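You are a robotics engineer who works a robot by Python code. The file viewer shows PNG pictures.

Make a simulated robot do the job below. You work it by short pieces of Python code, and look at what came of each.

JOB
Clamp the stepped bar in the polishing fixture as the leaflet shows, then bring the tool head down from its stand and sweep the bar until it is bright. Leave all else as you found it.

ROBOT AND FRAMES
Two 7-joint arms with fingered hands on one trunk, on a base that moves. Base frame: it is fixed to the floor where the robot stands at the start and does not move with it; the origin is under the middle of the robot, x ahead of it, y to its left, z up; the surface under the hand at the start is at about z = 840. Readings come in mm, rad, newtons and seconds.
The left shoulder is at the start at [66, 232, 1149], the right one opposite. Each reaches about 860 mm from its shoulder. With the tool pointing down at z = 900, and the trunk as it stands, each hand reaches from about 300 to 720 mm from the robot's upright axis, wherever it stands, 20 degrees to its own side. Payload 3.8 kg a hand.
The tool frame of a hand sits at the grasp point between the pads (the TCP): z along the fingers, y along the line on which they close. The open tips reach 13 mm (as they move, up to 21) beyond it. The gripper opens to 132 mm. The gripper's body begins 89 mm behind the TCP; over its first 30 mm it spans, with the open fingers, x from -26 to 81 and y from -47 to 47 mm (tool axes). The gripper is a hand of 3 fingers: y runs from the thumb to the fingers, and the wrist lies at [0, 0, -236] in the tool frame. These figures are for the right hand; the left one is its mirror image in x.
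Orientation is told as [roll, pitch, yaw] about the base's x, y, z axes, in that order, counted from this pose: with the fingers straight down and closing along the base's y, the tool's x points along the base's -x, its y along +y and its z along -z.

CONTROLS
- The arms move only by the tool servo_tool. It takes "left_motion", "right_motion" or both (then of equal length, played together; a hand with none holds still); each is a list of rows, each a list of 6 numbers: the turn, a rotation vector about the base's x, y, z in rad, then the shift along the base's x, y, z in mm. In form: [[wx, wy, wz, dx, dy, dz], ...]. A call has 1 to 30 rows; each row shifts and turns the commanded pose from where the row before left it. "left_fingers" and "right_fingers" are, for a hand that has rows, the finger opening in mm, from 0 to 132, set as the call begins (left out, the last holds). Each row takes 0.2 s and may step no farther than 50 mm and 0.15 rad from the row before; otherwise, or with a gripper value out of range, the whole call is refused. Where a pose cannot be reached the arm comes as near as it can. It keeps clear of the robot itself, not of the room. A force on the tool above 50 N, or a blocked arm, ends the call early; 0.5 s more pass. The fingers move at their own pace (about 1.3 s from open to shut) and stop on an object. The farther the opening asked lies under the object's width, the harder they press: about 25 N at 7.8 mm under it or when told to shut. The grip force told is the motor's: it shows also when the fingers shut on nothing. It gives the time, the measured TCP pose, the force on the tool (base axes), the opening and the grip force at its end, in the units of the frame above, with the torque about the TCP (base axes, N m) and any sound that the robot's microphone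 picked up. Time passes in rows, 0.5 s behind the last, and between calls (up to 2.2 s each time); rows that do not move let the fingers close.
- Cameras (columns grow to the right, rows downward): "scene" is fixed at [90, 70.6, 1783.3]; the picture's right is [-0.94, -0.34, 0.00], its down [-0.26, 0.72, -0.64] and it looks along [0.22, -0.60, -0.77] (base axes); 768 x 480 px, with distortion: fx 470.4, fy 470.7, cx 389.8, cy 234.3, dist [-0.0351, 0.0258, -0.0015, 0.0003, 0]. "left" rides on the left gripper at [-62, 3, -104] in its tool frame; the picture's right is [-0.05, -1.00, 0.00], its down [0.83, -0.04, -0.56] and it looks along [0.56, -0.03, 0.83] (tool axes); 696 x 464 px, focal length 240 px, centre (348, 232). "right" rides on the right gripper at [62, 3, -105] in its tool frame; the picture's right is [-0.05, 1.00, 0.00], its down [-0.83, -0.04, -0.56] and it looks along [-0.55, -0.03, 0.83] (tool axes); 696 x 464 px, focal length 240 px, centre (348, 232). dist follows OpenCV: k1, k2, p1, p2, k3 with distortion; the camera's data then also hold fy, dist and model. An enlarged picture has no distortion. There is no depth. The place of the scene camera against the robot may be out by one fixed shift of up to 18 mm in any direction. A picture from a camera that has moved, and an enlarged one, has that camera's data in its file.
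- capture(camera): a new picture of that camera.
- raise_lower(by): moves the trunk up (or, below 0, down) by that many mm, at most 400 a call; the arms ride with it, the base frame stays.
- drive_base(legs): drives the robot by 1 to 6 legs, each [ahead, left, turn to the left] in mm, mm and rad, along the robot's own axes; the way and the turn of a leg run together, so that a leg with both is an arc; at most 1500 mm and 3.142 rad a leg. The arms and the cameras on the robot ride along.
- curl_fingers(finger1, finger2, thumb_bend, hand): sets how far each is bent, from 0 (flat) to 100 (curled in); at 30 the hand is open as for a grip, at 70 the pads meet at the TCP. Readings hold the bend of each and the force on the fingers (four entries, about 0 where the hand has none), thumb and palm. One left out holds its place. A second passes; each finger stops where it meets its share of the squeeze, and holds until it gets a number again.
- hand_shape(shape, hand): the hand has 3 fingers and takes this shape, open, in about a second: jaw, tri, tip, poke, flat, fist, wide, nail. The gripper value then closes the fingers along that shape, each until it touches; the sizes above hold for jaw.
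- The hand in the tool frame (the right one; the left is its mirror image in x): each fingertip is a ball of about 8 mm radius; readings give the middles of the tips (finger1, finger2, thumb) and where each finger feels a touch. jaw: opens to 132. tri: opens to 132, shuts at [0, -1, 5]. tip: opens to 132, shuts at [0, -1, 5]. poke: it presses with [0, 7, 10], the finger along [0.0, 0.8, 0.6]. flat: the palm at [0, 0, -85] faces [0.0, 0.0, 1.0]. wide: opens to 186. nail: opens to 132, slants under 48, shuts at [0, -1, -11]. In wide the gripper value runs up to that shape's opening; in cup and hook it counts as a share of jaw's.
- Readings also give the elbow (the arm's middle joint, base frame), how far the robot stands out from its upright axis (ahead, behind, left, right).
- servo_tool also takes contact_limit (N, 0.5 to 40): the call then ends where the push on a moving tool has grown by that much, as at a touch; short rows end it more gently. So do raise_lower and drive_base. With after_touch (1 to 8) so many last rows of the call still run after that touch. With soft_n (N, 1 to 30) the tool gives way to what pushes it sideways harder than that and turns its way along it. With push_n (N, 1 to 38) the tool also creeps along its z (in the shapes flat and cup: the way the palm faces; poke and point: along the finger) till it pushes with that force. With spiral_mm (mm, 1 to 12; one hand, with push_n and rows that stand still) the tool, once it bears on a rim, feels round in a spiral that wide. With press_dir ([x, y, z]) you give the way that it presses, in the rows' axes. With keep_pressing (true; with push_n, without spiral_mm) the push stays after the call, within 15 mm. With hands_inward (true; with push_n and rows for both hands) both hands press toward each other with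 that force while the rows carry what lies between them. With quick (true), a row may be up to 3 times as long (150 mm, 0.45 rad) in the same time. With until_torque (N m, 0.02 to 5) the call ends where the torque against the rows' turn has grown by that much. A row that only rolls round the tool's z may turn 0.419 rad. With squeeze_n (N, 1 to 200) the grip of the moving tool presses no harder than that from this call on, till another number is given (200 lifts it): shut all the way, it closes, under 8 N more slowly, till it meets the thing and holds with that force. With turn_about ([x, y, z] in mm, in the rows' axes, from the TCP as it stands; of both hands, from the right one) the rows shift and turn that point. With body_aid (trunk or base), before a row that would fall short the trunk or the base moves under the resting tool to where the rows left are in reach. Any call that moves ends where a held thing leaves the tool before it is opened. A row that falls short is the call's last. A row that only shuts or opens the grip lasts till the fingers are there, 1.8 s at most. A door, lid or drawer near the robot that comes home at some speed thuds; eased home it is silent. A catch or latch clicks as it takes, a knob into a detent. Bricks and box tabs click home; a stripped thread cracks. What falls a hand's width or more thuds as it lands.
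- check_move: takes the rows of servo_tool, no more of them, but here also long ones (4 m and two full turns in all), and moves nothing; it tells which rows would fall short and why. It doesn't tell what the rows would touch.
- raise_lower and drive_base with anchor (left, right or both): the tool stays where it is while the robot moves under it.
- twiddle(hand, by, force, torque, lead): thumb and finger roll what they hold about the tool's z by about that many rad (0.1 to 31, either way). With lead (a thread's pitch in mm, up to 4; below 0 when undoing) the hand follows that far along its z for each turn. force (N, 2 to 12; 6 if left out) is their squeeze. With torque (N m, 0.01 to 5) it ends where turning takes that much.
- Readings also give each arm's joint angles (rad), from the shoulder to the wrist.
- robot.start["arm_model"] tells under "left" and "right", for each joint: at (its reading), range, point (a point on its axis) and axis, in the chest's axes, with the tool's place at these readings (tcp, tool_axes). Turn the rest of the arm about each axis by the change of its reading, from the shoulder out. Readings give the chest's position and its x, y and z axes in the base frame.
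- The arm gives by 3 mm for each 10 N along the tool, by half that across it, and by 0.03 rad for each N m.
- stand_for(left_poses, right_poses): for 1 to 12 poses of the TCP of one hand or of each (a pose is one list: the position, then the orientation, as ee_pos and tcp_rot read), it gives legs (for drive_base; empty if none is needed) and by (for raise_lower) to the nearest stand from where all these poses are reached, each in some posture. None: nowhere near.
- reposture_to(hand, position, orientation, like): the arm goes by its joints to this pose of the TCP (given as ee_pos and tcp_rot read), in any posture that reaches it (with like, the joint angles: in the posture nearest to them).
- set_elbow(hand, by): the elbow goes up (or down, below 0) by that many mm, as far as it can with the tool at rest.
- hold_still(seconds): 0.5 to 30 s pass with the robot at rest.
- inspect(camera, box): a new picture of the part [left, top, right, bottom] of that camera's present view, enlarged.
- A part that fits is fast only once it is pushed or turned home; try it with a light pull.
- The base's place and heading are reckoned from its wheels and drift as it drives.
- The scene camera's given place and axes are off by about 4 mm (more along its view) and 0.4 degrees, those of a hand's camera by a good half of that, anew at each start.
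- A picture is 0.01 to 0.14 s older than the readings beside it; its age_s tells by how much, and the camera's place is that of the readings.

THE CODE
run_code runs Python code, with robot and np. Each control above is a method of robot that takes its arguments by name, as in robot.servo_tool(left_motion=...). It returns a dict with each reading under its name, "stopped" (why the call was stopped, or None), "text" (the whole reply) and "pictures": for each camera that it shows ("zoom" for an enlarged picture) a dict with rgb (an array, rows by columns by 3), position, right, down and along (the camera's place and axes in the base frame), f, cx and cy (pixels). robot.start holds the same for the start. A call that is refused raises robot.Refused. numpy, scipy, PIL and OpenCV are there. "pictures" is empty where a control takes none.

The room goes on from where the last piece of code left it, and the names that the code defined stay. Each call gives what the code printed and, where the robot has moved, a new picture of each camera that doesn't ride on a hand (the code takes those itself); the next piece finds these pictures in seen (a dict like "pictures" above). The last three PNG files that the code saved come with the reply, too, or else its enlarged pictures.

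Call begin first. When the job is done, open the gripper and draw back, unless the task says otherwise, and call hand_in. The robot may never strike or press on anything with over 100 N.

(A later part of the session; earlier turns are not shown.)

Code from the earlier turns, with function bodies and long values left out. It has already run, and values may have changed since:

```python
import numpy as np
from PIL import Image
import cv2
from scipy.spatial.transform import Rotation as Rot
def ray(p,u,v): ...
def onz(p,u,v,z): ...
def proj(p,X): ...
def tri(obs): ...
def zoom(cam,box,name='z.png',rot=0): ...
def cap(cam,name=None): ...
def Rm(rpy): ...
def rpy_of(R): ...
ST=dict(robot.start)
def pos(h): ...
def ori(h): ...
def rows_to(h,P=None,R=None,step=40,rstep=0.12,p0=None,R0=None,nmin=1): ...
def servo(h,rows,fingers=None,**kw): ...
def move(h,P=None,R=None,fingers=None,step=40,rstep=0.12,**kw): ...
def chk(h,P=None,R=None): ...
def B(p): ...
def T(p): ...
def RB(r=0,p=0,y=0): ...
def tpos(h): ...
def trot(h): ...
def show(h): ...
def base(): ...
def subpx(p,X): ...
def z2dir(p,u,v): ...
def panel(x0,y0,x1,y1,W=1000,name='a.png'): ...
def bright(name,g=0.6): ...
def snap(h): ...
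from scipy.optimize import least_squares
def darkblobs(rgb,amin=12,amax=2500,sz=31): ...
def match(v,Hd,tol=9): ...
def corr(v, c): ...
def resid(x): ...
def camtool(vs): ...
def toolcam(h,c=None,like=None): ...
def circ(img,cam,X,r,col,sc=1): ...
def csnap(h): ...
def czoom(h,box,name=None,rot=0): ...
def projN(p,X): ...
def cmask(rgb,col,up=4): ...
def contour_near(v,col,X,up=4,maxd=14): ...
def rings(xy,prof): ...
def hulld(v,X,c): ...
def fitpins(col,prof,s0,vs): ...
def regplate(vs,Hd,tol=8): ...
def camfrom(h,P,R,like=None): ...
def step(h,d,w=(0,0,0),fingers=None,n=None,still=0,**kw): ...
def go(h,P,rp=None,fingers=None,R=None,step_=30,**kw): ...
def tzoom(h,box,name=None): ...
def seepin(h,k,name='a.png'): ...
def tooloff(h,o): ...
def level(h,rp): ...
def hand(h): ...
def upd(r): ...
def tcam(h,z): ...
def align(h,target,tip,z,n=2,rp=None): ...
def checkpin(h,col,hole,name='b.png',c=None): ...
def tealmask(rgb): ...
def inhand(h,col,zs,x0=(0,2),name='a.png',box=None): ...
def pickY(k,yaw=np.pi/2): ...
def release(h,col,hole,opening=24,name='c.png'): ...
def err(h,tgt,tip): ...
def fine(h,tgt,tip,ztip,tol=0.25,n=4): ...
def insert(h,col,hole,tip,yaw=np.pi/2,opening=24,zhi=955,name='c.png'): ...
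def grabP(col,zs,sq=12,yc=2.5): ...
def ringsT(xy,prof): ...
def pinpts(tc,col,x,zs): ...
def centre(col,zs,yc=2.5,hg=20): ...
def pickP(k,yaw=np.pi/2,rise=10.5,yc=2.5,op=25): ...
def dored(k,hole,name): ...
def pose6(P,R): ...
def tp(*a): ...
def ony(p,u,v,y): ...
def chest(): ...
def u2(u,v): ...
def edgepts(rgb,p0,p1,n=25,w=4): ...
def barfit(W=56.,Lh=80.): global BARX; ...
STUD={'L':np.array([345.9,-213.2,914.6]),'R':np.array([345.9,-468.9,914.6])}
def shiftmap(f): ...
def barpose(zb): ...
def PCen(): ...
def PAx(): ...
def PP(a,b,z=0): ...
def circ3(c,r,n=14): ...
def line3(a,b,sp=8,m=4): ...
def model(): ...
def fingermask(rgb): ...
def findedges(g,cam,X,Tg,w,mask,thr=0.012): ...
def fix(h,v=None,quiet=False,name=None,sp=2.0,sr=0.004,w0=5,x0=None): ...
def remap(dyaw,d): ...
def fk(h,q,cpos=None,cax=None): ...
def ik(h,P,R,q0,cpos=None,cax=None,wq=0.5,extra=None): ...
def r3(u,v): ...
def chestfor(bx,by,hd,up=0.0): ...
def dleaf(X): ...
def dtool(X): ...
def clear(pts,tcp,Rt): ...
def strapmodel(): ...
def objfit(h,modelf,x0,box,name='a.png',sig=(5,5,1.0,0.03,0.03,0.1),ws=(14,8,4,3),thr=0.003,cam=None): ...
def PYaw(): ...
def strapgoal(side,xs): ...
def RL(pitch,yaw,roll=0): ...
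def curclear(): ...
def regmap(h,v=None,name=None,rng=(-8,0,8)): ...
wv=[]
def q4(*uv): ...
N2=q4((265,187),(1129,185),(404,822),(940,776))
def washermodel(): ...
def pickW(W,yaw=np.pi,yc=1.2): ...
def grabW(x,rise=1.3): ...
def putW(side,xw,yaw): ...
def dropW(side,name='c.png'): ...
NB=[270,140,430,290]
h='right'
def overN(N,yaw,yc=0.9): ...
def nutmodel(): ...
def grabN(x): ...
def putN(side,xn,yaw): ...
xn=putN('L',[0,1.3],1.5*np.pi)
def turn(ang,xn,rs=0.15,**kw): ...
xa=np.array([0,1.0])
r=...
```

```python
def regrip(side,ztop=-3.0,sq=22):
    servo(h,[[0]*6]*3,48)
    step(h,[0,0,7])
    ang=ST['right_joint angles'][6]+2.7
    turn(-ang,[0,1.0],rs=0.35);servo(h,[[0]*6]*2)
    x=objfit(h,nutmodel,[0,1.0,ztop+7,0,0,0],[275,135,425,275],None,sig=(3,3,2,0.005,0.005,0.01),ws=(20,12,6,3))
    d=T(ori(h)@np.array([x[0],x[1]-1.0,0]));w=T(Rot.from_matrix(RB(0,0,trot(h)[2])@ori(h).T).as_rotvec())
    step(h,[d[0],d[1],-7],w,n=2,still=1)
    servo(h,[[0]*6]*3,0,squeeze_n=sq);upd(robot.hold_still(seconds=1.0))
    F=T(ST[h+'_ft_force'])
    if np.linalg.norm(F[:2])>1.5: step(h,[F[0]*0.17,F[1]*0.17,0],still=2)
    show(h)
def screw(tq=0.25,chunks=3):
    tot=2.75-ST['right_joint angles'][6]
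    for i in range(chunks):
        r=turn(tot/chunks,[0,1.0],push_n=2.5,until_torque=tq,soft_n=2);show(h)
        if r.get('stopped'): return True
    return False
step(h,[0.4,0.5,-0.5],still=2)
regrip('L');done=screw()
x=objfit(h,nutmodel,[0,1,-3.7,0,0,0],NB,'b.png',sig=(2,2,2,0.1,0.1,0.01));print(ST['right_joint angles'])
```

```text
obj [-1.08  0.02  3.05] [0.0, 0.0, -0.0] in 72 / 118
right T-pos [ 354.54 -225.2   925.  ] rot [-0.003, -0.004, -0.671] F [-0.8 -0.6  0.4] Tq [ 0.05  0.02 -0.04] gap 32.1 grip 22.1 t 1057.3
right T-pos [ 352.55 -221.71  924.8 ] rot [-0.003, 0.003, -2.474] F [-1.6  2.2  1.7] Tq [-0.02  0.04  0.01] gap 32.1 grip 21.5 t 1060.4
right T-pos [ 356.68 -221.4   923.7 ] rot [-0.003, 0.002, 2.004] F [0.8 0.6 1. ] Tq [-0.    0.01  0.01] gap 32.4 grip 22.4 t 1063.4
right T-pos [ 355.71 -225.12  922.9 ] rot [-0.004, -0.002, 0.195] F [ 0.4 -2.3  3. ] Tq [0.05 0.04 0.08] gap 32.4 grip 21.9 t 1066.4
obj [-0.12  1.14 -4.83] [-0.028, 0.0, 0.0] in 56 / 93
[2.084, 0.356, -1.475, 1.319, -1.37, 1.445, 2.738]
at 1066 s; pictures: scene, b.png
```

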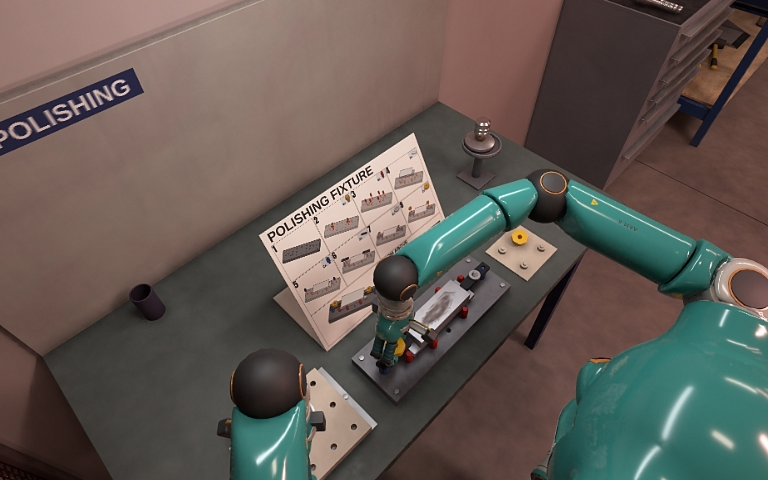

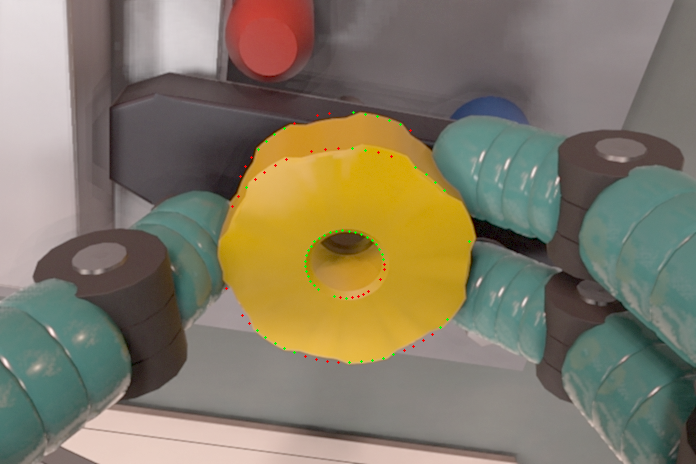

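```python
def cycle(side,dz=0,tq=0.25):
    step(h,[0,0,0.6])
    servo(h,[[0]*6]*3,48)
    if dz: step(h,[0,0,dz])
    regrip(side);done=screw(tq)
    x=objfit(h,nutmodel,[0,1,-3.7,0,0,0],NB,'b.png',sig=(2,2,2,0.1,0.1,0.01));print('top',tpos(h)[2]-x[2],'j7',ST['right_joint angles'][6])
    return done
for i in range(3):
    done=cycle('L',dz=1.0 if i==0 else 0)
    if done: break
print(done)
```

```text
obj [ 0.13 -0.08  3.24] [-0.0, -0.0, 0.0] in 74 / 115
right T-pos [ 354.95 -225.13  922.7 ] rot [-0.0, -0.003, -0.641] F [-1.   0.1 -0.1] Tq [ 0.05 -0.03 -0.01] gap 32.2 grip 21.9 t 1077.3
right T-pos [ 353.46 -222.29  921.8 ] rot [0.002, 0.006, -2.462] F [-1.1  2.2  2.7] Tq [-0.04 -0.04  0.01] gap 32.1 grip 21.9 t 1080.4
right T-pos [ 357.26 -221.47  922.4 ] rot [0.002, 0.004, 2.011] F [0.5 1.1 3.4] Tq [-0.03  0.04  0.05] gap 32.1 grip 22.0 t 1083.4
right T-pos [ 356.72 -224.45  920.2 ] rot [0.001, 0.001, 0.199] F [ 1.4 -1.8  3.2] Tq [-0.03 -0.01  0.07] gap 32.2 grip 21.6 t 1086.4
obj [ 0.14  0.76 -5.47] [-0.033, -0.003, 0.0] in 62 / 93
top 925.6689307365106 j7 2.74
obj [-0.87  0.21  2.37] [0.0, -0.0, 0.0] in 73 / 110
right T-pos [ 354.83 -224.86  920.4 ] rot [0.003, 0.0, -0.644] F [ 1.9  0.5 -0.6] Tq [ 0.04 -0.04  0.03] gap 31.4 grip 22.2 t 1097.7
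right T-pos [ 352.53 -222.16  920.6 ] rot [0.0, 0.006, -2.456] F [-2.1  1.5  3.2] Tq [-0.02 -0.01  0.02] gap 31.3 grip 22.5 t 1100.8
right T-pos [ 355.6  -221.45  919.9 ] rot [-0.001, 0.0, 2.015] F [1.5 2.5 1.1] Tq [0.02 0.02 0.04] gap 31.4 grip 22.0 t 1103.9
right T-pos [ 357.38 -223.72  918.2 ] rot [0.0, 0.002, 0.205] F [ 1.8 -1.7  1. ] Tq [ 0.08 -0.01  0.05] gap 31.4 grip 22.5 t 1106.9
obj [ 0.63  0.52 -5.01] [-0.034, -0.018, -0.0] in 61 / 90
top 923.2117365578532 j7 2.737
obj [-1.04 -1.16  2.2 ] [0.0, -0.0, 0.0] in 70 / 112
right T-pos [ 354.47 -224.8   919.3 ] rot [0.005, -0.002, -0.638] F [-0.  -0.9  0.5] Tq [ 0.03 -0.01 -0.02] gap 32.4 grip 21.6 t 1117.4
right T-pos [ 354.02 -221.82  918.7 ] rot [0.006, 0.007, -2.447] F [-1.9  2.2  2. ] Tq [-0.03  0.03  0.  ] gap 32.3 grip 22.0 t 1120.4
right T-pos [ 355.64 -221.54  918.1 ] rot [0.001, 0.0, 2.022] F [2.  1.7 2.8] Tq [0.   0.   0.04] gap 32.3 grip 21.7 t 1123.5
right T-pos [ 355.68 -224.81  917.6 ] rot [0.001, 0.001, 0.219] F [ 1.9 -1.5  1. ] Tq [0.06 0.02 0.19] gap 32.2 grip 22.0 t 1126.5
obj [-0.19  0.55 -4.98] [-0.021, 0.002, 0.0] in 60 / 97
top 922.5826269516732 j7 2.73
False
at 1126 s; pictures: scene, b.png
```

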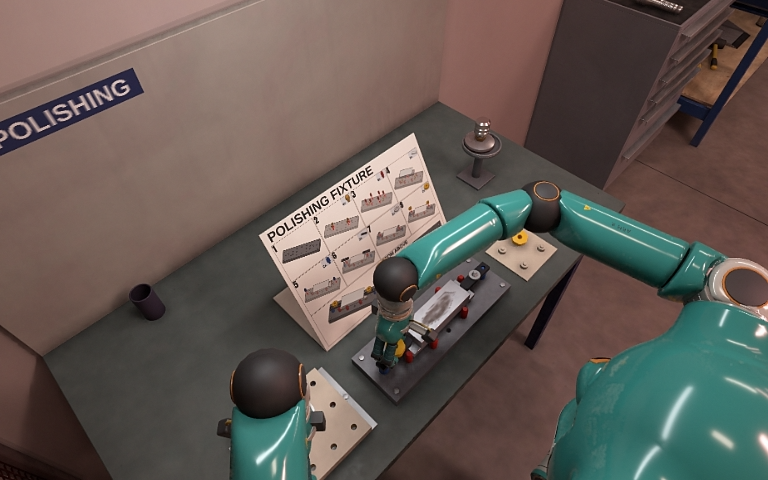

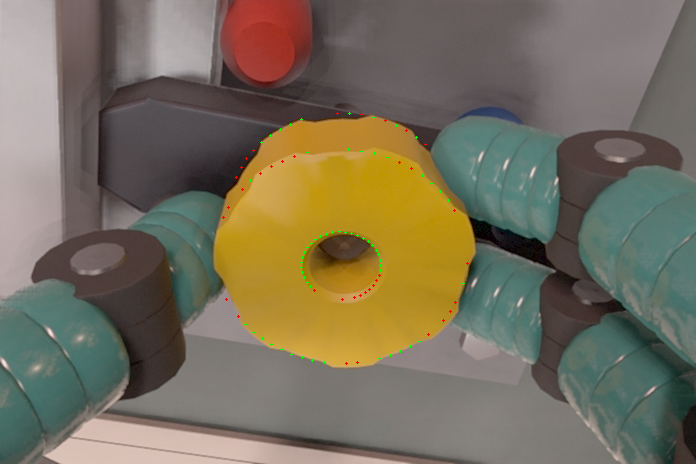

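```python
step(h,[0,0,0.4]);servo(h,[[0]*6]*3,48);step(h,[0,0,1.5])
regrip('L',sq=25)
def snug(goal,maxang=4.0,da=0.15):
    tot=0;hist=[]
    while tot<maxang and ST['right_joint angles'][6]<2.7:
        n=int(np.ceil(da/0.08));ta=ori(h)@np.array([0,1.0,0])
        r=servo(h,[[0,0,-da/n,0,0,0]]*n+[[0]*6]*2,turn_about=list(map(float,ta)));tot+=da
        tq=ST[h+'_wrist_torque'][2];F=T(ST[h+'_ft_force']);hist.append((round(tot,2),tq,F.round(1).tolist()))
        if tq>=goal or r.get('stopped'): break
        if np.linalg.norm(F)>4: step(h,F*np.array([0.15,0.15,0.25]))
    for a in hist: print(a)
    hand(h);return hist
hs=snug(0.5)
x=objfit(h,nutmodel,[0,1,-3.7,0,0,0],NB,'b.png',sig=(2,2,2,0.1,0.1,0.01))
```

```text
obj [-1.37 -0.4   2.47] [0.0, -0.0, 0.0] in 78 / 118
right T-pos [ 355.05 -223.88  917.6 ] rot [0.005, -0.002, -0.633] F [-0.  -1.2  0.5] Tq [0.03 0.   0.06] gap 32.3 grip 25.8 t 1137.7
(0.15, 0.26, [-0.8, 0.2, -1.8])
(0.3, 0.25, [-2.6, -1.0, -3.4])
(0.45, 0.29, [-1.5, 1.5, 0.4])
(0.6, 0.3, [-2.0, 1.3, 0.8])
(0.75, 0.36, [-1.8, 1.8, 0.1])
(0.9, 0.45, [-1.4, 1.4, 0.7])
(1.05, 0.47, [-1.8, 2.1, -0.1])
(1.2, 0.5, [-2.8, 1.3, 0.0])
 tips [[11.6, 24.3, 4.8], [-11.6, 23.0, 4.2], [0.0, -22.9, 4.6]] ff [12.9, 9.4, 0.0, 0.0, 26.7, 0.0] touch [[10.5, 19.2, 5.6], [-8.7, 17.3, 5.3], [0.4, -17.9, 3.8]]
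obj [-0.34  1.35 -4.04] [0.009, -0.023, -0.0] in 69 / 100
at 1146 s; pictures: scene, b.png
```

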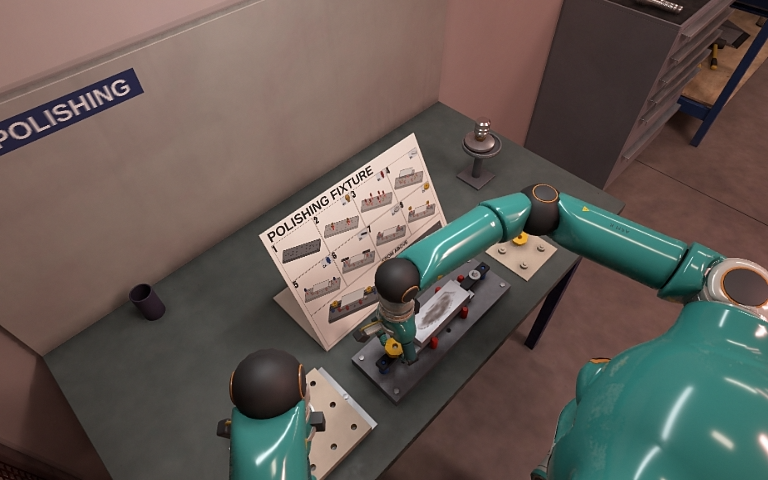

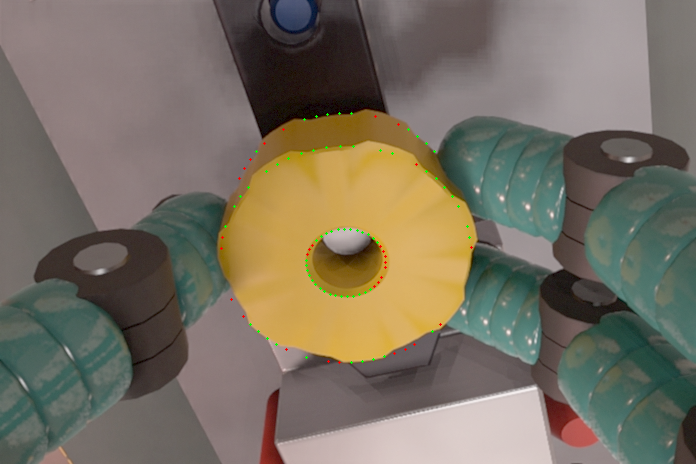

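```python
def letgo():
    turn(-0.03,[0,1.0]);servo(h,[[0]*6]*3,50);step(h,[0,0,45],n=4)
letgo()
yawN=np.arctan2(0.89,-0.45)+np.pi   # camera on the low side
print(yawN)
go(h,[345,-560,975],(0,0,4.7));go(h,[346,-674,935],(0,0,yawN),fingers=52);go(h,[346,-674,900],(0,0,yawN))
cam=camfrom(h,pos(h),ori(h))
ax=np.array([-0.45*0.21,0.89*0.21,0.978]);R0n=Rot.from_rotvec(B(np.cross([0,0,1],ax))).as_matrix()@ori(h)
xN=objfit(h,nutmodel,np.r_[B(N2[0]),Rot.from_matrix(R0n).as_rotvec()],[280,120,420,250],'a.png',cam=cam,sig=(3,3,1.0,0.1,0.1,0.01),ws=(20,12,6,3))
print('axis',-T(Rot.from_rotvec(xN[3:]).as_matrix()[:,2]),ST['right_joint angles'])
for v in wv:
    im=v['rgb'].copy();X0,_,_=nutmodel();X=X0@Rot.from_rotvec(xN[3:]).as_matrix().T+xN[:3]
    for q in projN(v,X): cv2.circle(im,tuple(np.int32(q.round())),1,(0,255,0),-1)
    v['ov']=im
Image.fromarray(np.hstack([wv[0]['ov'],wv[1]['ov']])).save('b.png')
```

```text
5.180520864260312
obj [ 345.25 -674.91  865.64] [2.058, 2.155, -0.192] in 77 / 114
axis [-0.1   0.17  0.98] [1.442, 1.497, -1.093, 1.871, -1.494, 1.478, -2.902]
at 1155 s; pictures: scene, a.png, b.png
```

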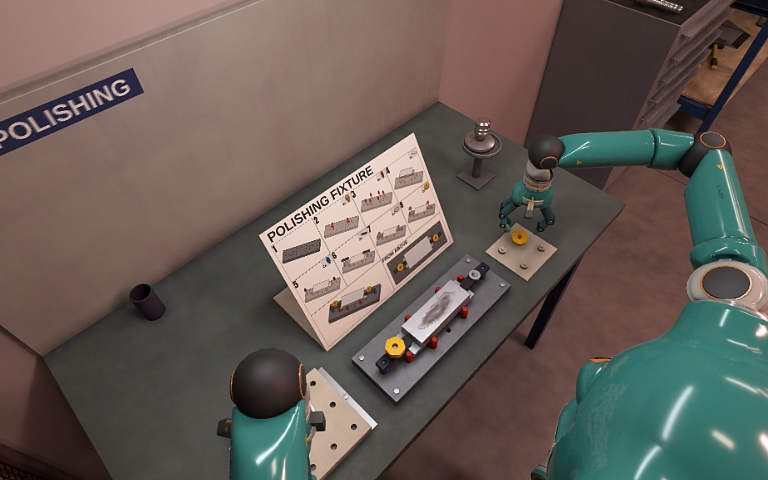

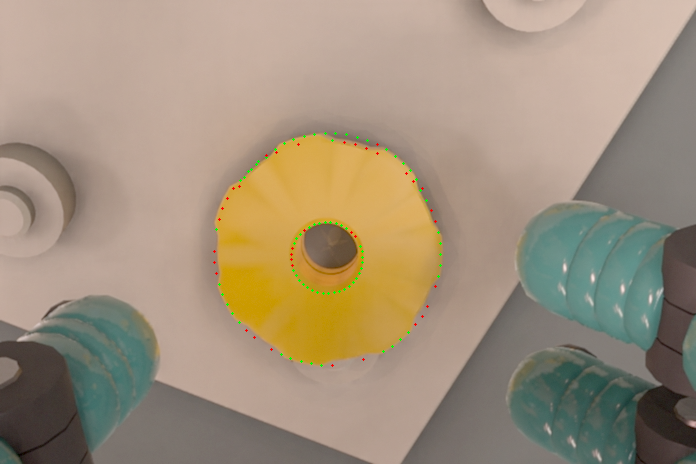

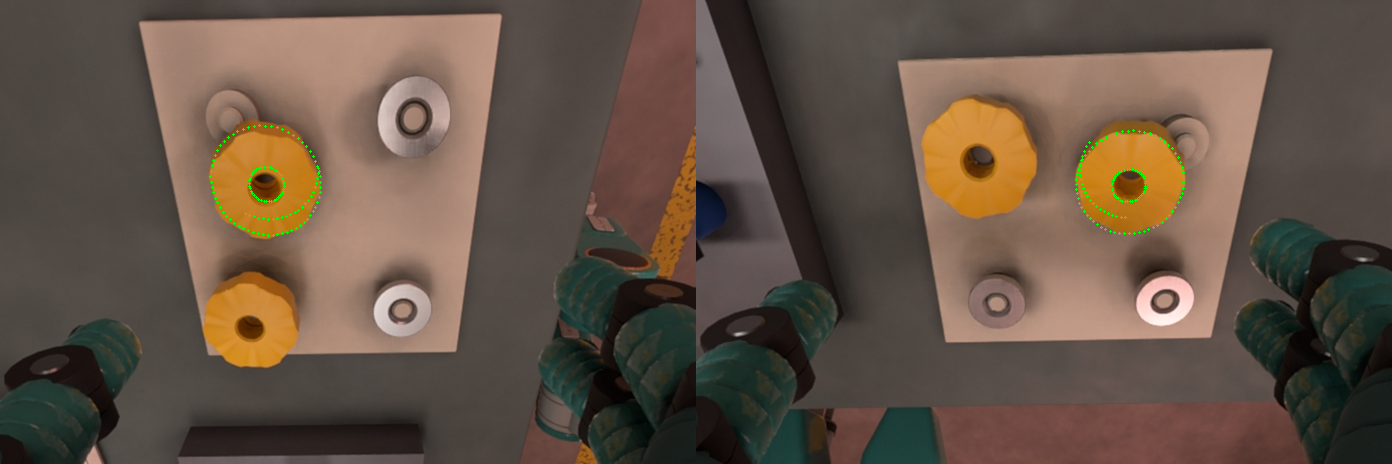

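```python
import inspect as _insp
h='right'
show(h)
print(xN)
v=snap(h)
from PIL import Image
Image.fromarray(v['rgb']).save('r0.png')
```

```text
right T-pos [ 347.02 -674.08  899.6 ] rot [-0.005, 0.002, -1.106] F [-0.5  0.9  0.6] Tq [ 0.   -0.01  0.01] gap 51.7 grip 0.1 t 1155.1
[  40.04 -757.04  865.64    2.06    2.16   -0.19]
at 1155 s; pictures: r0.png
```

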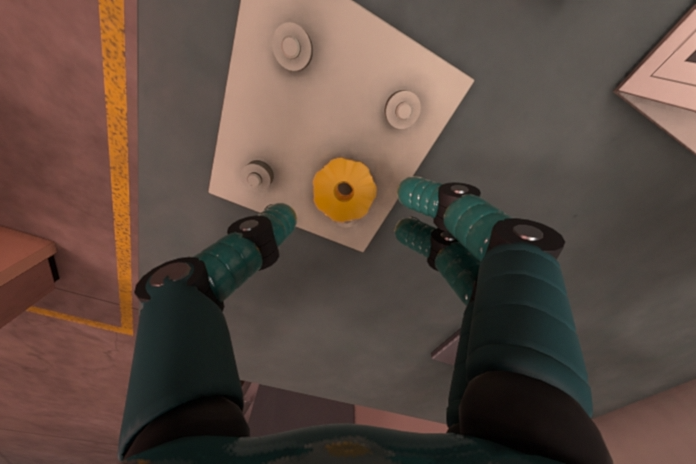

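```python
from scipy.spatial.transform import Rotation as Rot
xN=objfit(h,nutmodel,xN,[280,130,410,250],'a.png',sig=(3,3,2,0.1,0.1,0.01),cam={'tcp':pos(h),'R':ori(h)})
ax=Rot.from_rotvec(xN[3:]).as_matrix()[:,2];print(T(xN[:3]),T(ax))
z=zoom(h,[280,130,410,250],'b.png')
```

```text
obj [ 345.25 -675.17  865.37] [2.056, 2.157, -0.165] in 78 / 112
[ 345.25 -675.17  865.37] [ 0.11 -0.16 -0.98]
at 1155 s; pictures: a.png, b.png
```

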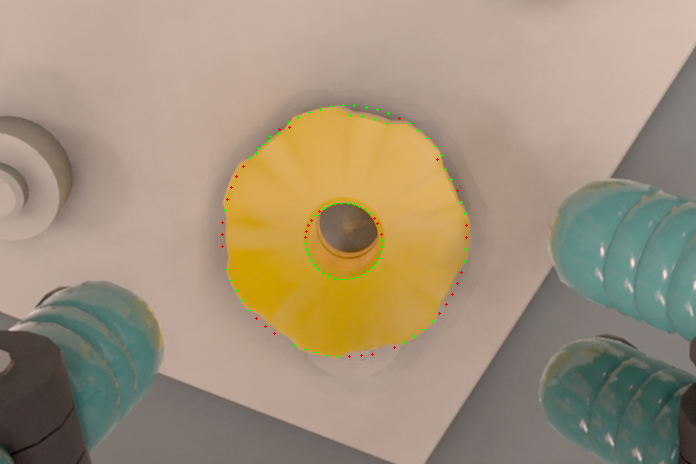

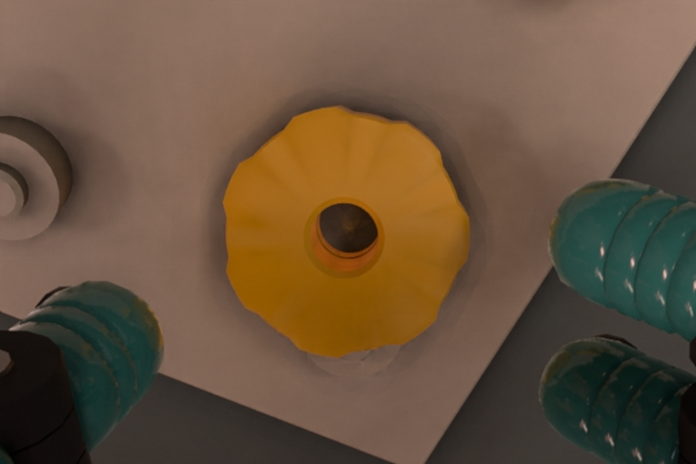

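```python
zt=T(ax)/np.linalg.norm(ax)
R0=RB(0,0,5.18)
wz=np.cross(R0[:,2],ax);wz=wz/np.linalg.norm(wz)*np.arccos(np.clip(R0[:,2]@ax,-1,1))
Rn=Rot.from_rotvec(wz).as_matrix()@R0
top=T(xN[:3])
Pn=top+T(Rn@np.array([0,-0.9,3.5]))
print(Pn)
chk(h,B(Pn),Rn)
r=go(h,Pn-zt*18,R=Rn,fingers=50,step_=10);show(h)
x=objfit(h,nutmodel,[0,0.9,14.5,0,0,0],[275,135,425,275],'a.png',sig=(3,3,2,0.1,0.1,0.01),ws=(20,12,6,3))
print(ST['right_joint angles'])
```

```text
[ 344.83 -676.12  861.91]
every row is in reach
right fingertips at the last pose, as now bent (base frame): [[72.0, -746.0, 856.0], [73.0, -769.0, 861.0], [5.0, -761.0, 858.0]]
right T-pos [ 343.19 -673.83  879.4 ] rot [0.03, -0.192, -1.1] F [ 0.1 -0.5  0.2] Tq [0.04 0.03 0.03] gap 50.8 grip 0.1 t 1156.1
obj [ 0.23  1.84 14.94] [0.0, -0.021, 0.0] in 88 / 116
[1.426, 1.489, -1.136, 2.04, -1.742, 1.468, -2.71]
at 1156 s; pictures: scene, a.png
```

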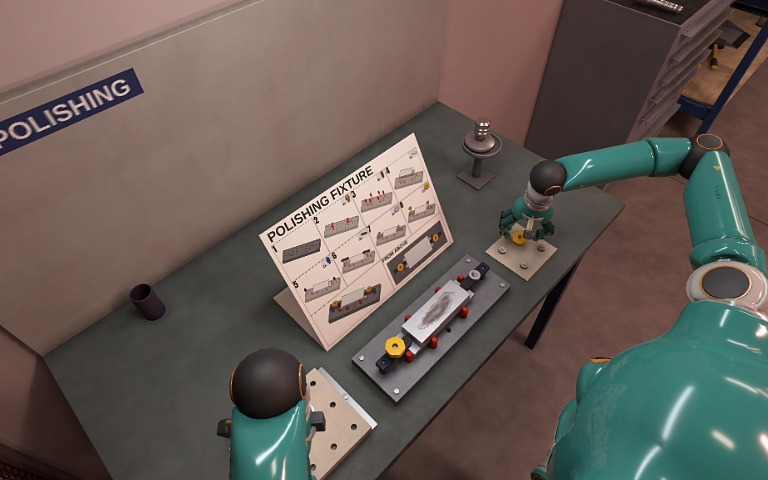

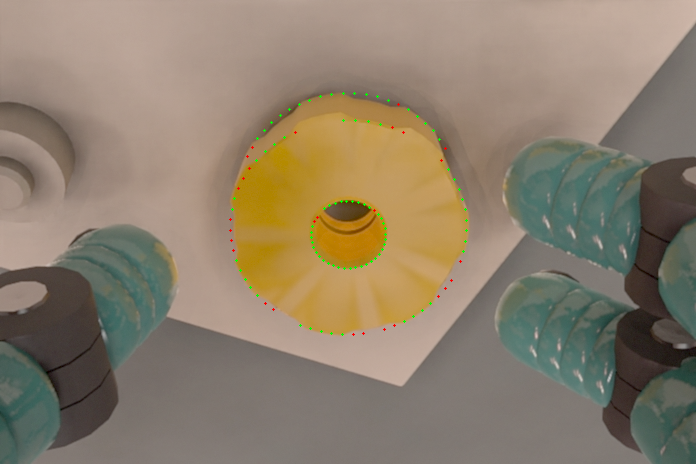

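```python
d=T(ori(h)@np.array([x[0],x[1]-0.9,0]))
step(h,d,n=1)
r=step(h,T(ori(h)@np.array([0,0,18.2])),n=14,contact_limit=3.0);print(r.get('stopped'));show(h)
x=objfit(h,nutmodel,[0,0.9,-3.5,0,0,0],NB,'a.png',sig=(3,3,2,0.1,0.1,0.01),ws=(20,12,6,3));hand(h)
```

```text
None
right T-pos [ 348.38 -674.9   860.5 ] rot [0.03, -0.191, -1.102] F [-0.7  1.  -0.1] Tq [ 0.02  0.04 -0.05] gap 50.8 grip 0.1 t 1159.8
obj [-0.37 -0.82 -3.91] [0.018, -0.041, -0.0] in 86 / 115
 tips [[11.1, 32.9, 5.9], [-12.4, 33.1, 4.8], [-0.2, -34.1, 3.3]] ff [0.0, 0.0, 0.0, 0.0, 0.0, 0.0] touch None
at 1160 s; pictures: scene, a.png
```

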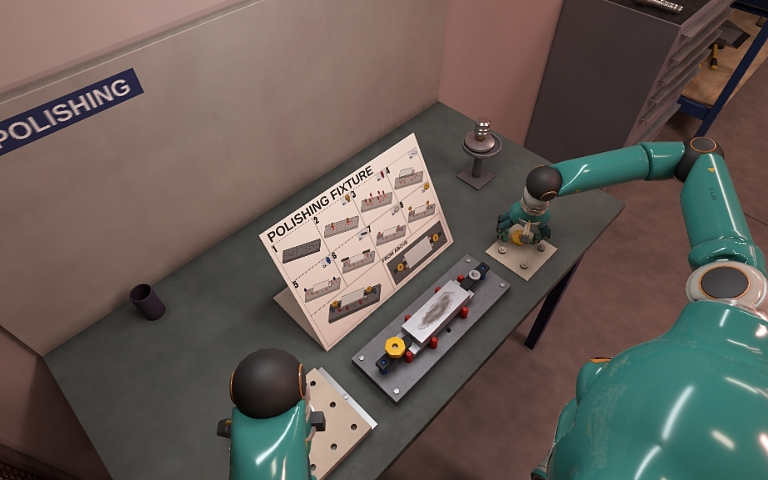

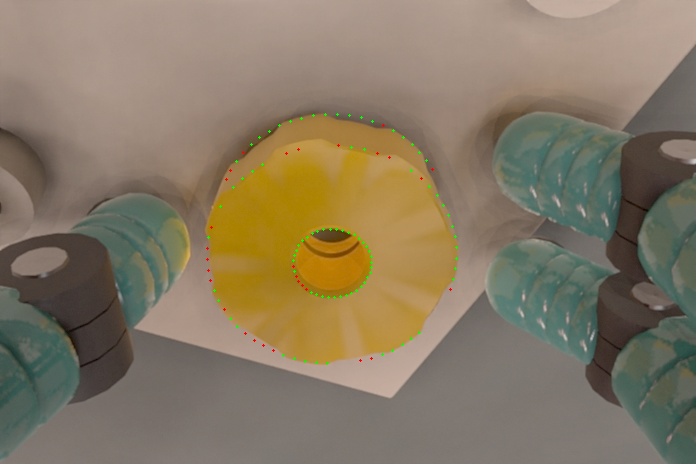

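```python
step(h,T(ori(h)@np.array([-0.2,-1.5,0])),n=1,still=1)
servo(h,[[0]*6]*4,0,squeeze_n=22);upd(robot.hold_still(seconds=1.0));show(h);hand(h)
x=objfit(h,nutmodel,[0,0.9,-3.9,0,0,0],NB,'a.png',sig=(3,3,2,0.1,0.1,0.01),ws=(20,12,6,3))
```

```text
right T-pos [ 344.65 -674.16  861.9 ] rot [0.032, -0.19, -1.101] F [-0.2 -0.5 -0.3] Tq [-0.    0.01  0.01] gap 32.8 grip 22.2 t 1163.2
 tips [[12.1, 24.4, 6.0], [-11.3, 26.0, 5.9], [-0.6, -22.8, 2.9]] ff [9.3, 10.7, 0.0, 0.0, 19.5, 0.0] touch [[8.5, 19.1, 4.4], [-10.2, 20.1, 4.9], [-1.4, -17.3, 3.4]]
obj [-1.    3.34 -4.27] [0.043, -0.028, 0.0] in 79 / 101
at 1163 s; pictures: scene, a.png
```

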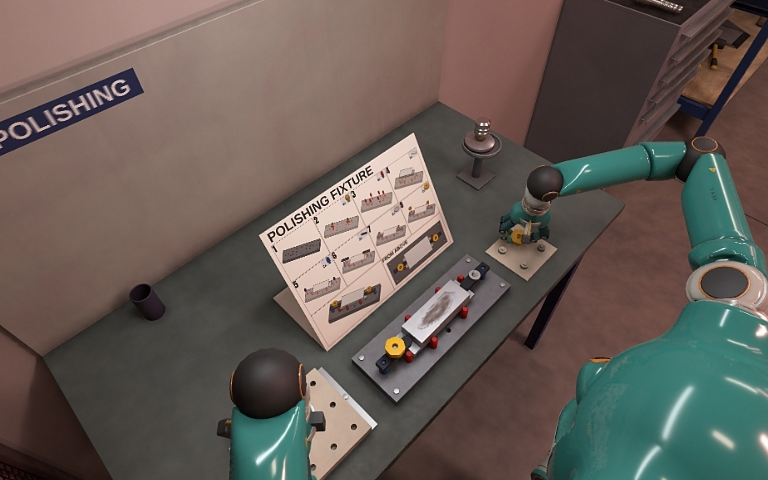

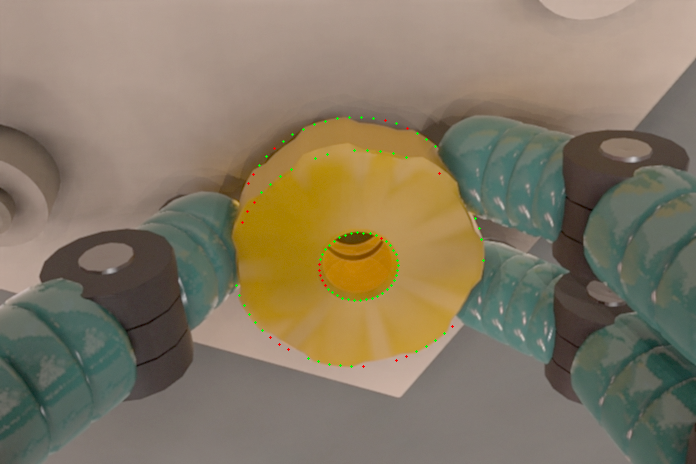

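```python
r=step(h,[-0.5,1,6],n=4,still=1);print(r.get('stopped'));show(h)
r=step(h,[0,0,20],n=5,still=1);print(r.get('stopped'));show(h)
r=go(h,tpos(h)+[0,0,10],(0,0,4.71),step_=5);print(r.get('stopped'));show(h);hand(h)
x=objfit(h,nutmodel,x,NB,'a.png',sig=(3,3,2,0.1,0.1,0.01),ws=(20,12,6,3))
print(ST['right_joint angles'])
```

```text
None
right T-pos [ 344.49 -673.79  867.9 ] rot [0.032, -0.192, -1.101] F [0.7 0.4 0.1] Tq [-0.    0.01  0.  ] gap 32.8 grip 22.4 t 1164.3
None
right T-pos [ 344.26 -673.78  888.2 ] rot [0.032, -0.19, -1.101] F [-0.5 -0.6  0.3] Tq [ 0.03  0.01 -0.01] gap 32.8 grip 22.4 t 1165.7
None
right T-pos [ 343.82 -674.75  897.7 ] rot [-0.004, 0.003, -1.575] F [ 0.6  0.9 -0.6] Tq [ 0.04 -0.01  0.02] gap 32.4 grip 21.7 t 1167.0
 tips [[12.1, 24.4, 6.0], [-10.9, 24.9, 5.0], [-0.6, -22.8, 2.9]] ff [9.2, 10.6, 0.0, 0.0, 19.3, 0.0] touch [[8.9, 18.6, 4.7], [-9.7, 19.8, 4.4], [-0.4, -16.6, 4.0]]
obj [-1.03  2.56 -4.09] [0.002, -0.052, -0.001] in 64 / 97
[1.456, 1.518, -1.108, 1.892, -1.487, 1.464, -2.428]
at 1167 s; pictures: scene, a.png
```

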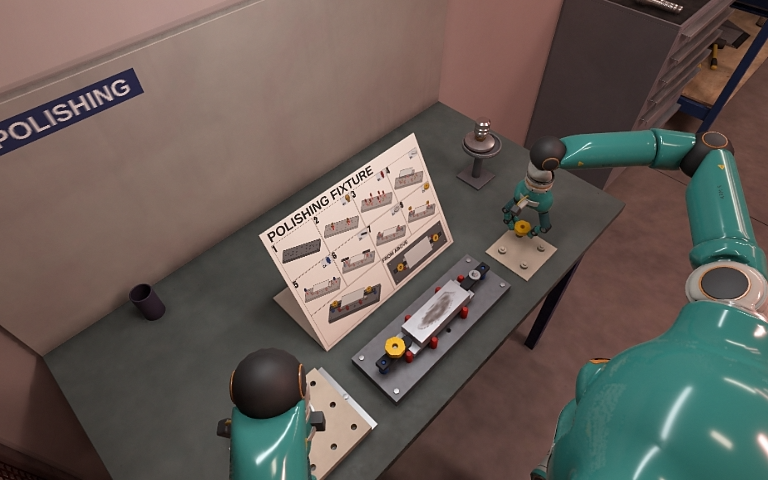

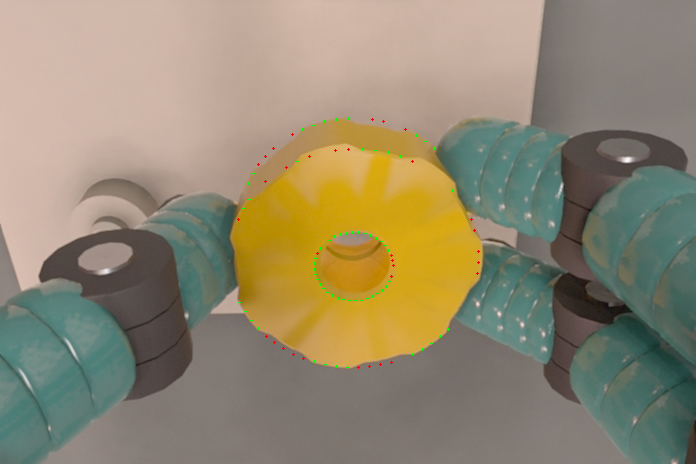

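```python
r=step(h,[0,0,965-tpos(h)[2]],n=7);print(r.get('stopped'))
r=go(h,np.array([348,-560,965.]),(0,0,4.71),step_=20);print(r.get('stopped'));show(h)
for k in range(2):
    x=objfit(h,nutmodel,x,NB,'a.png',sig=(3,3,2,0.1,0.1,0.01),ws=(8,4,3))
z=zoom(h,[315,195,385,255],'b.png');print(NB)
v=snap(h);Image.fromarray(v['rgb']).save('c.png')
```

```text
None
None
right T-pos [ 347.7  -559.11  964.3 ] rot [-0.003, -0.001, -1.572] F [-0.8 -0.2  0. ] Tq [-0.05  0.01 -0.03] gap 32.3 grip 22.1 t 1170.4
obj [-1.1   2.46 -3.94] [0.008, -0.047, -0.001] in 65 / 99
obj [-1.04  2.48 -4.1 ] [0.006, -0.039, -0.001] in 64 / 96
[270, 140, 430, 290]
at 1170 s; pictures: scene, a.png, b.png, c.png
```

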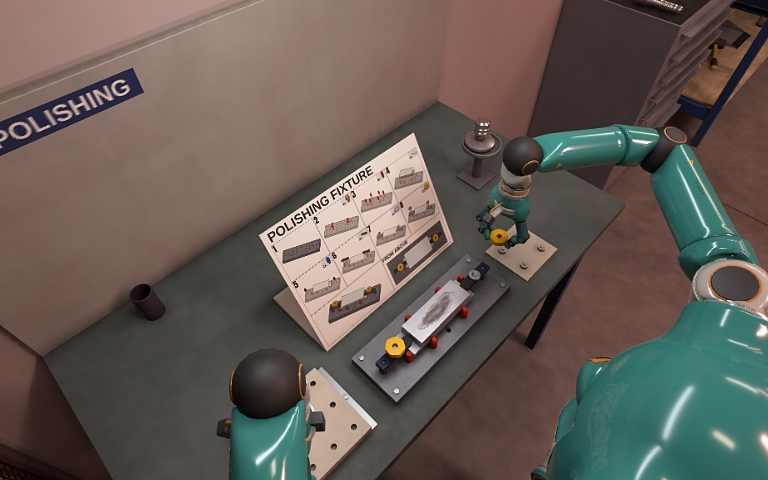

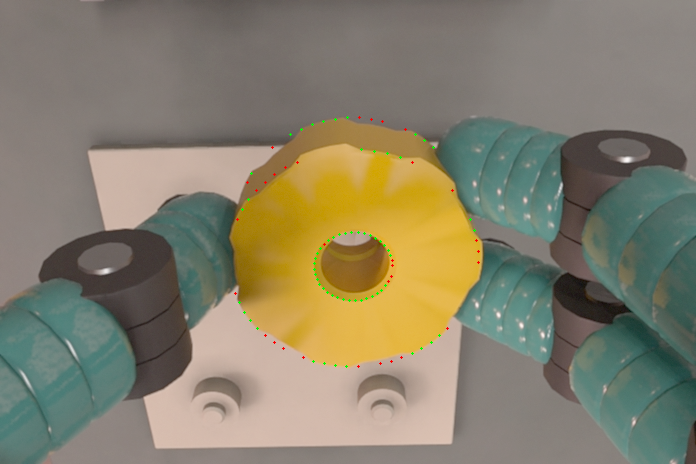

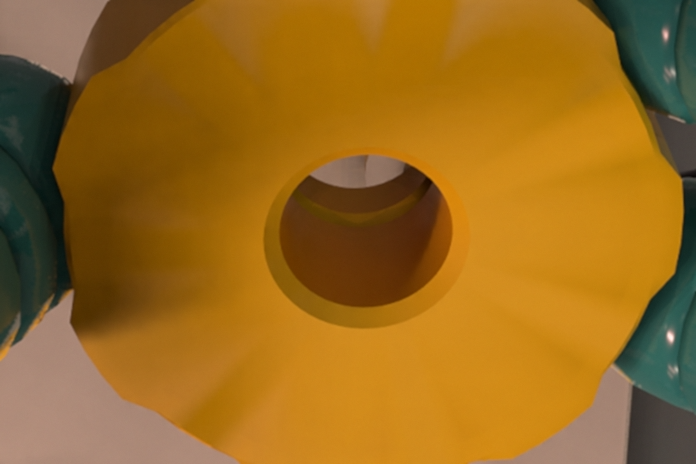

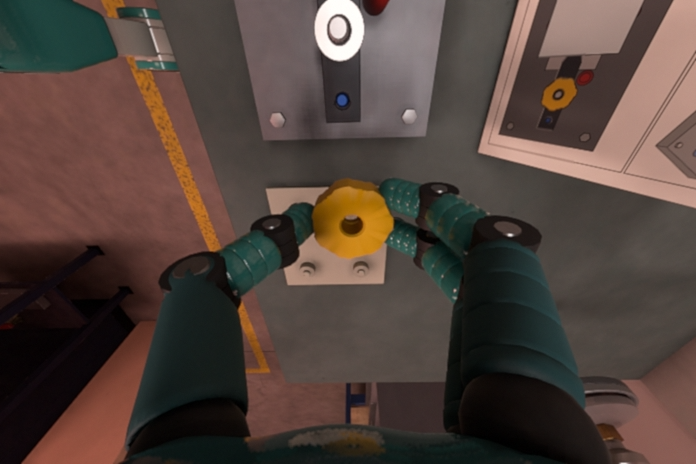

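```python
tc=tcam(h,z)
g=z['rgb'].astype(np.float32)
# hand-picked edge points in the zoom
outer=[(264,240),(366,328),(368,148),(300,308),(432,309),(290,180)]
inner=[(280,232),(453,230),(366,307),(368,155),(305,286),(428,284),(311,175),(420,173)]
bottom=[(312,176),(335,186),(358,188),(385,184),(404,173)]
def dist_c(uv,c,R,zz,r):
    out=[]
    for u in uv:
        d=tc['along']+(u[0]-tc['cx'])/tc['f']*np.array(tc['right'])+(u[1]-tc['cy'])/tc['f']*np.array(tc['down'])
        o=R.T@(np.array(tc['position'])-c);dd=R.T@d;t=(zz-o[2])/dd[2];p=o+t*dd;out.append(np.hypot(p[0],p[1])-r)
    return out
def f(p):
    R=Rot.from_rotvec([p[2],p[3],0]).as_matrix();c=np.array([p[0],p[1],-4.0])
    return np.r_[dist_c(outer,c,R,0,p[4]),dist_c(inner,c,R,p[6],p[5]),dist_c(bottom,c,R,19.5,p[7]),(p[6]-(p[4]-p[5]))*0.3,(p[7]-p[5])*0.3]
s=least_squares(f,[-1,2.5,0,0,6.2,5.2,1,5.2]);print(s.x.round(3),s.fun.round(2))
```

```text
[-1.01  2.88  0.03 -0.09  6.45  5.45  1.04  5.71] [ 0.05 -0.1  -0.03 -0.02  0.09  0.    0.05  0.07 -0.08  0.03  0.    0.02 -0.03 -0.09  0.01  0.02 -0.03  0.05 -0.04  0.01  0.08]
at 1170 s; pictures: none, as the robot has not moved
```

```python
Rnut=Rot.from_rotvec([0.015,-0.05,0]).as_matrix()
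cN=np.array([-1.03,2.7,-4.0]);tipN=cN+Rnut@[0,0,19.5];print(tipN)
S=STUD['R'];Rg=RB(0,0,4.71)@Rnut.T
r=go(h,np.r_[S[:2],950]-T(Rg@tipN)*[1,1,0],R=Rg,step_=15);print(r.get('stopped'));show(h)
c=fix(h,name='a.png')
w=T(Rot.from_matrix(Rg@c['R'].T).as_rotvec());print(w)
print(ST['right_joint angles'])
```

```text
[-2.    2.41 15.47]
None
right T-pos [ 343.95 -476.9   948.4 ] rot [0.019, 0.046, -1.574] F [-0.2 -0.3 -0.2] Tq [-0.02  0.04 -0.02] gap 32.3 grip 22.3 t 1172.0
fix n 42 / 57 tcp [ 345.4  -476.81  948.6 ] rot [0.02, 0.0453, -1.5759] vs read [1.45 0.09 0.2 ] [-0.7 -1.  -2. ]
[0. 0. 0.]
[1.703, 1.096, -1.1, 1.941, -1.487, 1.611, -1.927]
at 1172 s; pictures: scene, a.png
```

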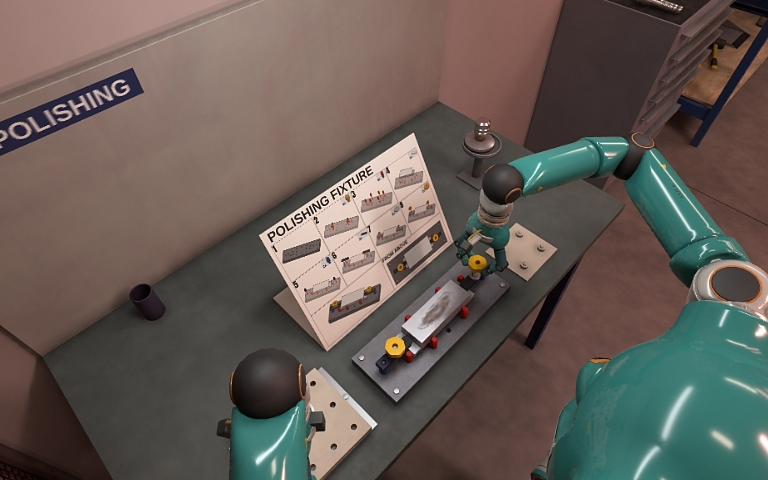

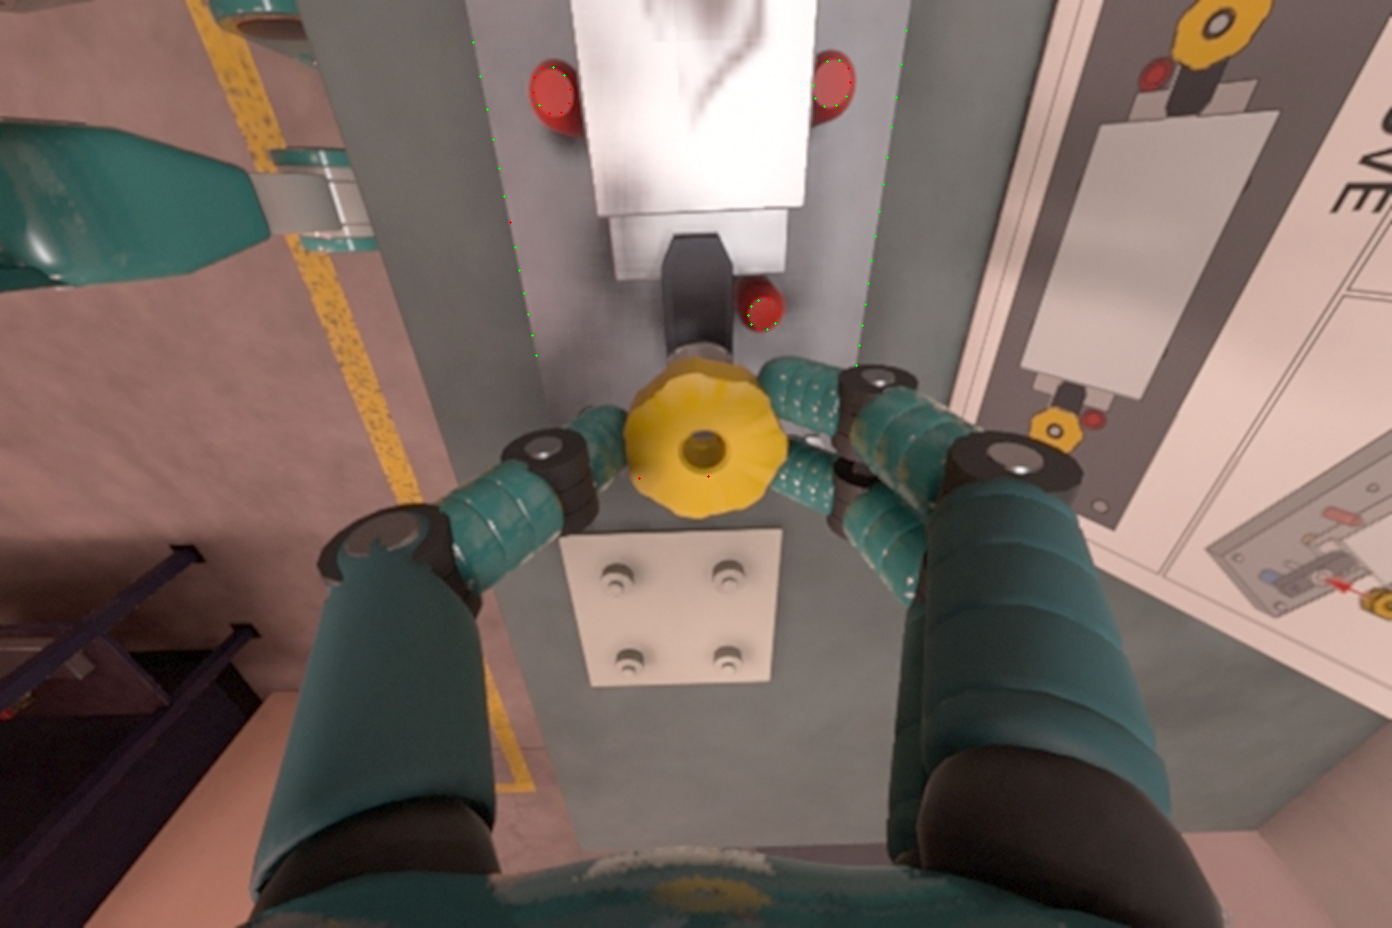

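```python
step(h,[0,0,-10],w,still=1)
e,zt=fine(h,S[:2],tipN,S[2]+2.5);print(e,zt)
r=step(h,[0,0,-10],n=25,contact_limit=2.0);print(r.get('stopped'));e,zt,c=err(h,S,tipN);print('after',e,zt);show(h)
x=objfit(h,nutmodel,x,NB,'b.png',sig=(2,2,0.5,0.1,0.1,0.01))
```

```text
[-0.01 -0.47] 916.9762217231836
STOPPED: stopped in row 15 (right hand): the force on the tool changed by as much as was asked; the commanded pose now lies on the row's line, as far along as the tool got
stopped in row 15 (right hand): the force on the tool changed by as much as was asked; the commanded pose now lies on the row's line, as far along as the tool got
after [-0.22 -0.24] 912.8701196504127
right T-pos [ 344.61 -476.16  929.7 ] rot [0.014, 0.054, -1.574] F [1.5 0.1 0.9] Tq [ 0.02 -0.05  0.01] gap 32.2 grip 22.8 t 1178.3
obj [-1.24  1.29 -4.21] [-0.011, -0.041, -0.001] in 63 / 100
at 1178 s; pictures: scene, b.png
```

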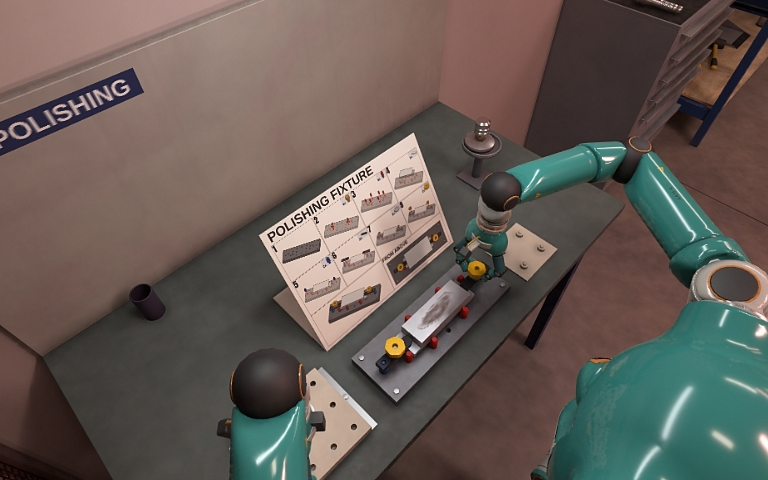

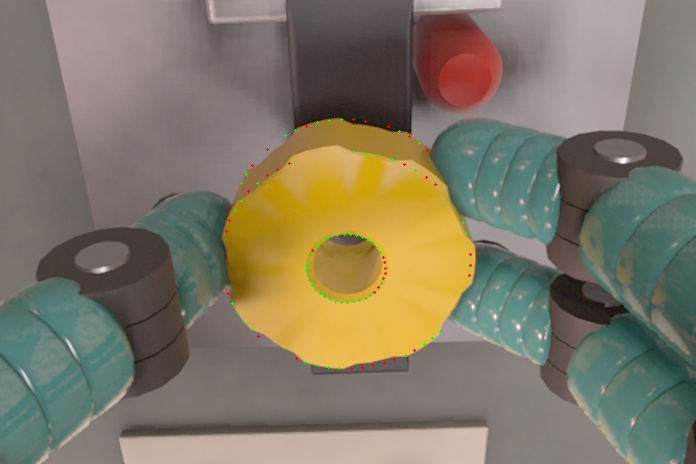

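```python
cN=np.array([-1.2,1.4,-4.1]);tipN=cN+Rnut@[0,0,19.5]
e,zt,c=err(h,S,tipN);print(e,zt)
step(h,[e[0]*0.9,e[1]*0.9,0],still=2);show(h)
r=step(h,[0,0,-6],n=20,contact_limit=2.5);print(r.get('stopped'));e,zt,c=err(h,S,tipN);print('after',e,zt);show(h)
upd(robot.hold_still(seconds=1.0));show(h)
x=objfit(h,nutmodel,x,NB,'b.png',sig=(2,2,0.5,0.1,0.1,0.01))
```

```text
[ 1.06 -0.07] 912.9731542849213
right T-pos [ 345.88 -475.82  927.8 ] rot [0.014, 0.054, -1.574] F [0.3 0.1 0.3] Tq [-0.02  0.01  0.01] gap 32.2 grip 21.8 t 1179.0
STOPPED: stopped in row 11 (right hand): the force on the tool changed by as much as was asked; the commanded pose now lies on the row's line, as far along as the tool got
stopped in row 11 (right hand): the force on the tool changed by as much as was asked; the commanded pose now lies on the row's line, as far along as the tool got
after [-0.07  0.56] 910.579502315602
right T-pos [ 346.51 -477.73  926.  ] rot [0.013, 0.054, -1.573] F [ 0.4 -0.9 -0.4] Tq [ 0.06  0.05 -0.01] gap 32.2 grip 22.2 t 1181.8
right T-pos [ 346.51 -477.73  926.  ] rot [0.013, 0.054, -1.573] F [0.5 0.1 0.6] Tq [-0.01  0.05  0.  ] gap 32.2 grip 22.0 t 1182.8
obj [-1.26  1.68 -4.27] [-0.013, -0.039, -0.001] in 69 / 97
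at 1183 s; pictures: scene, b.png
```

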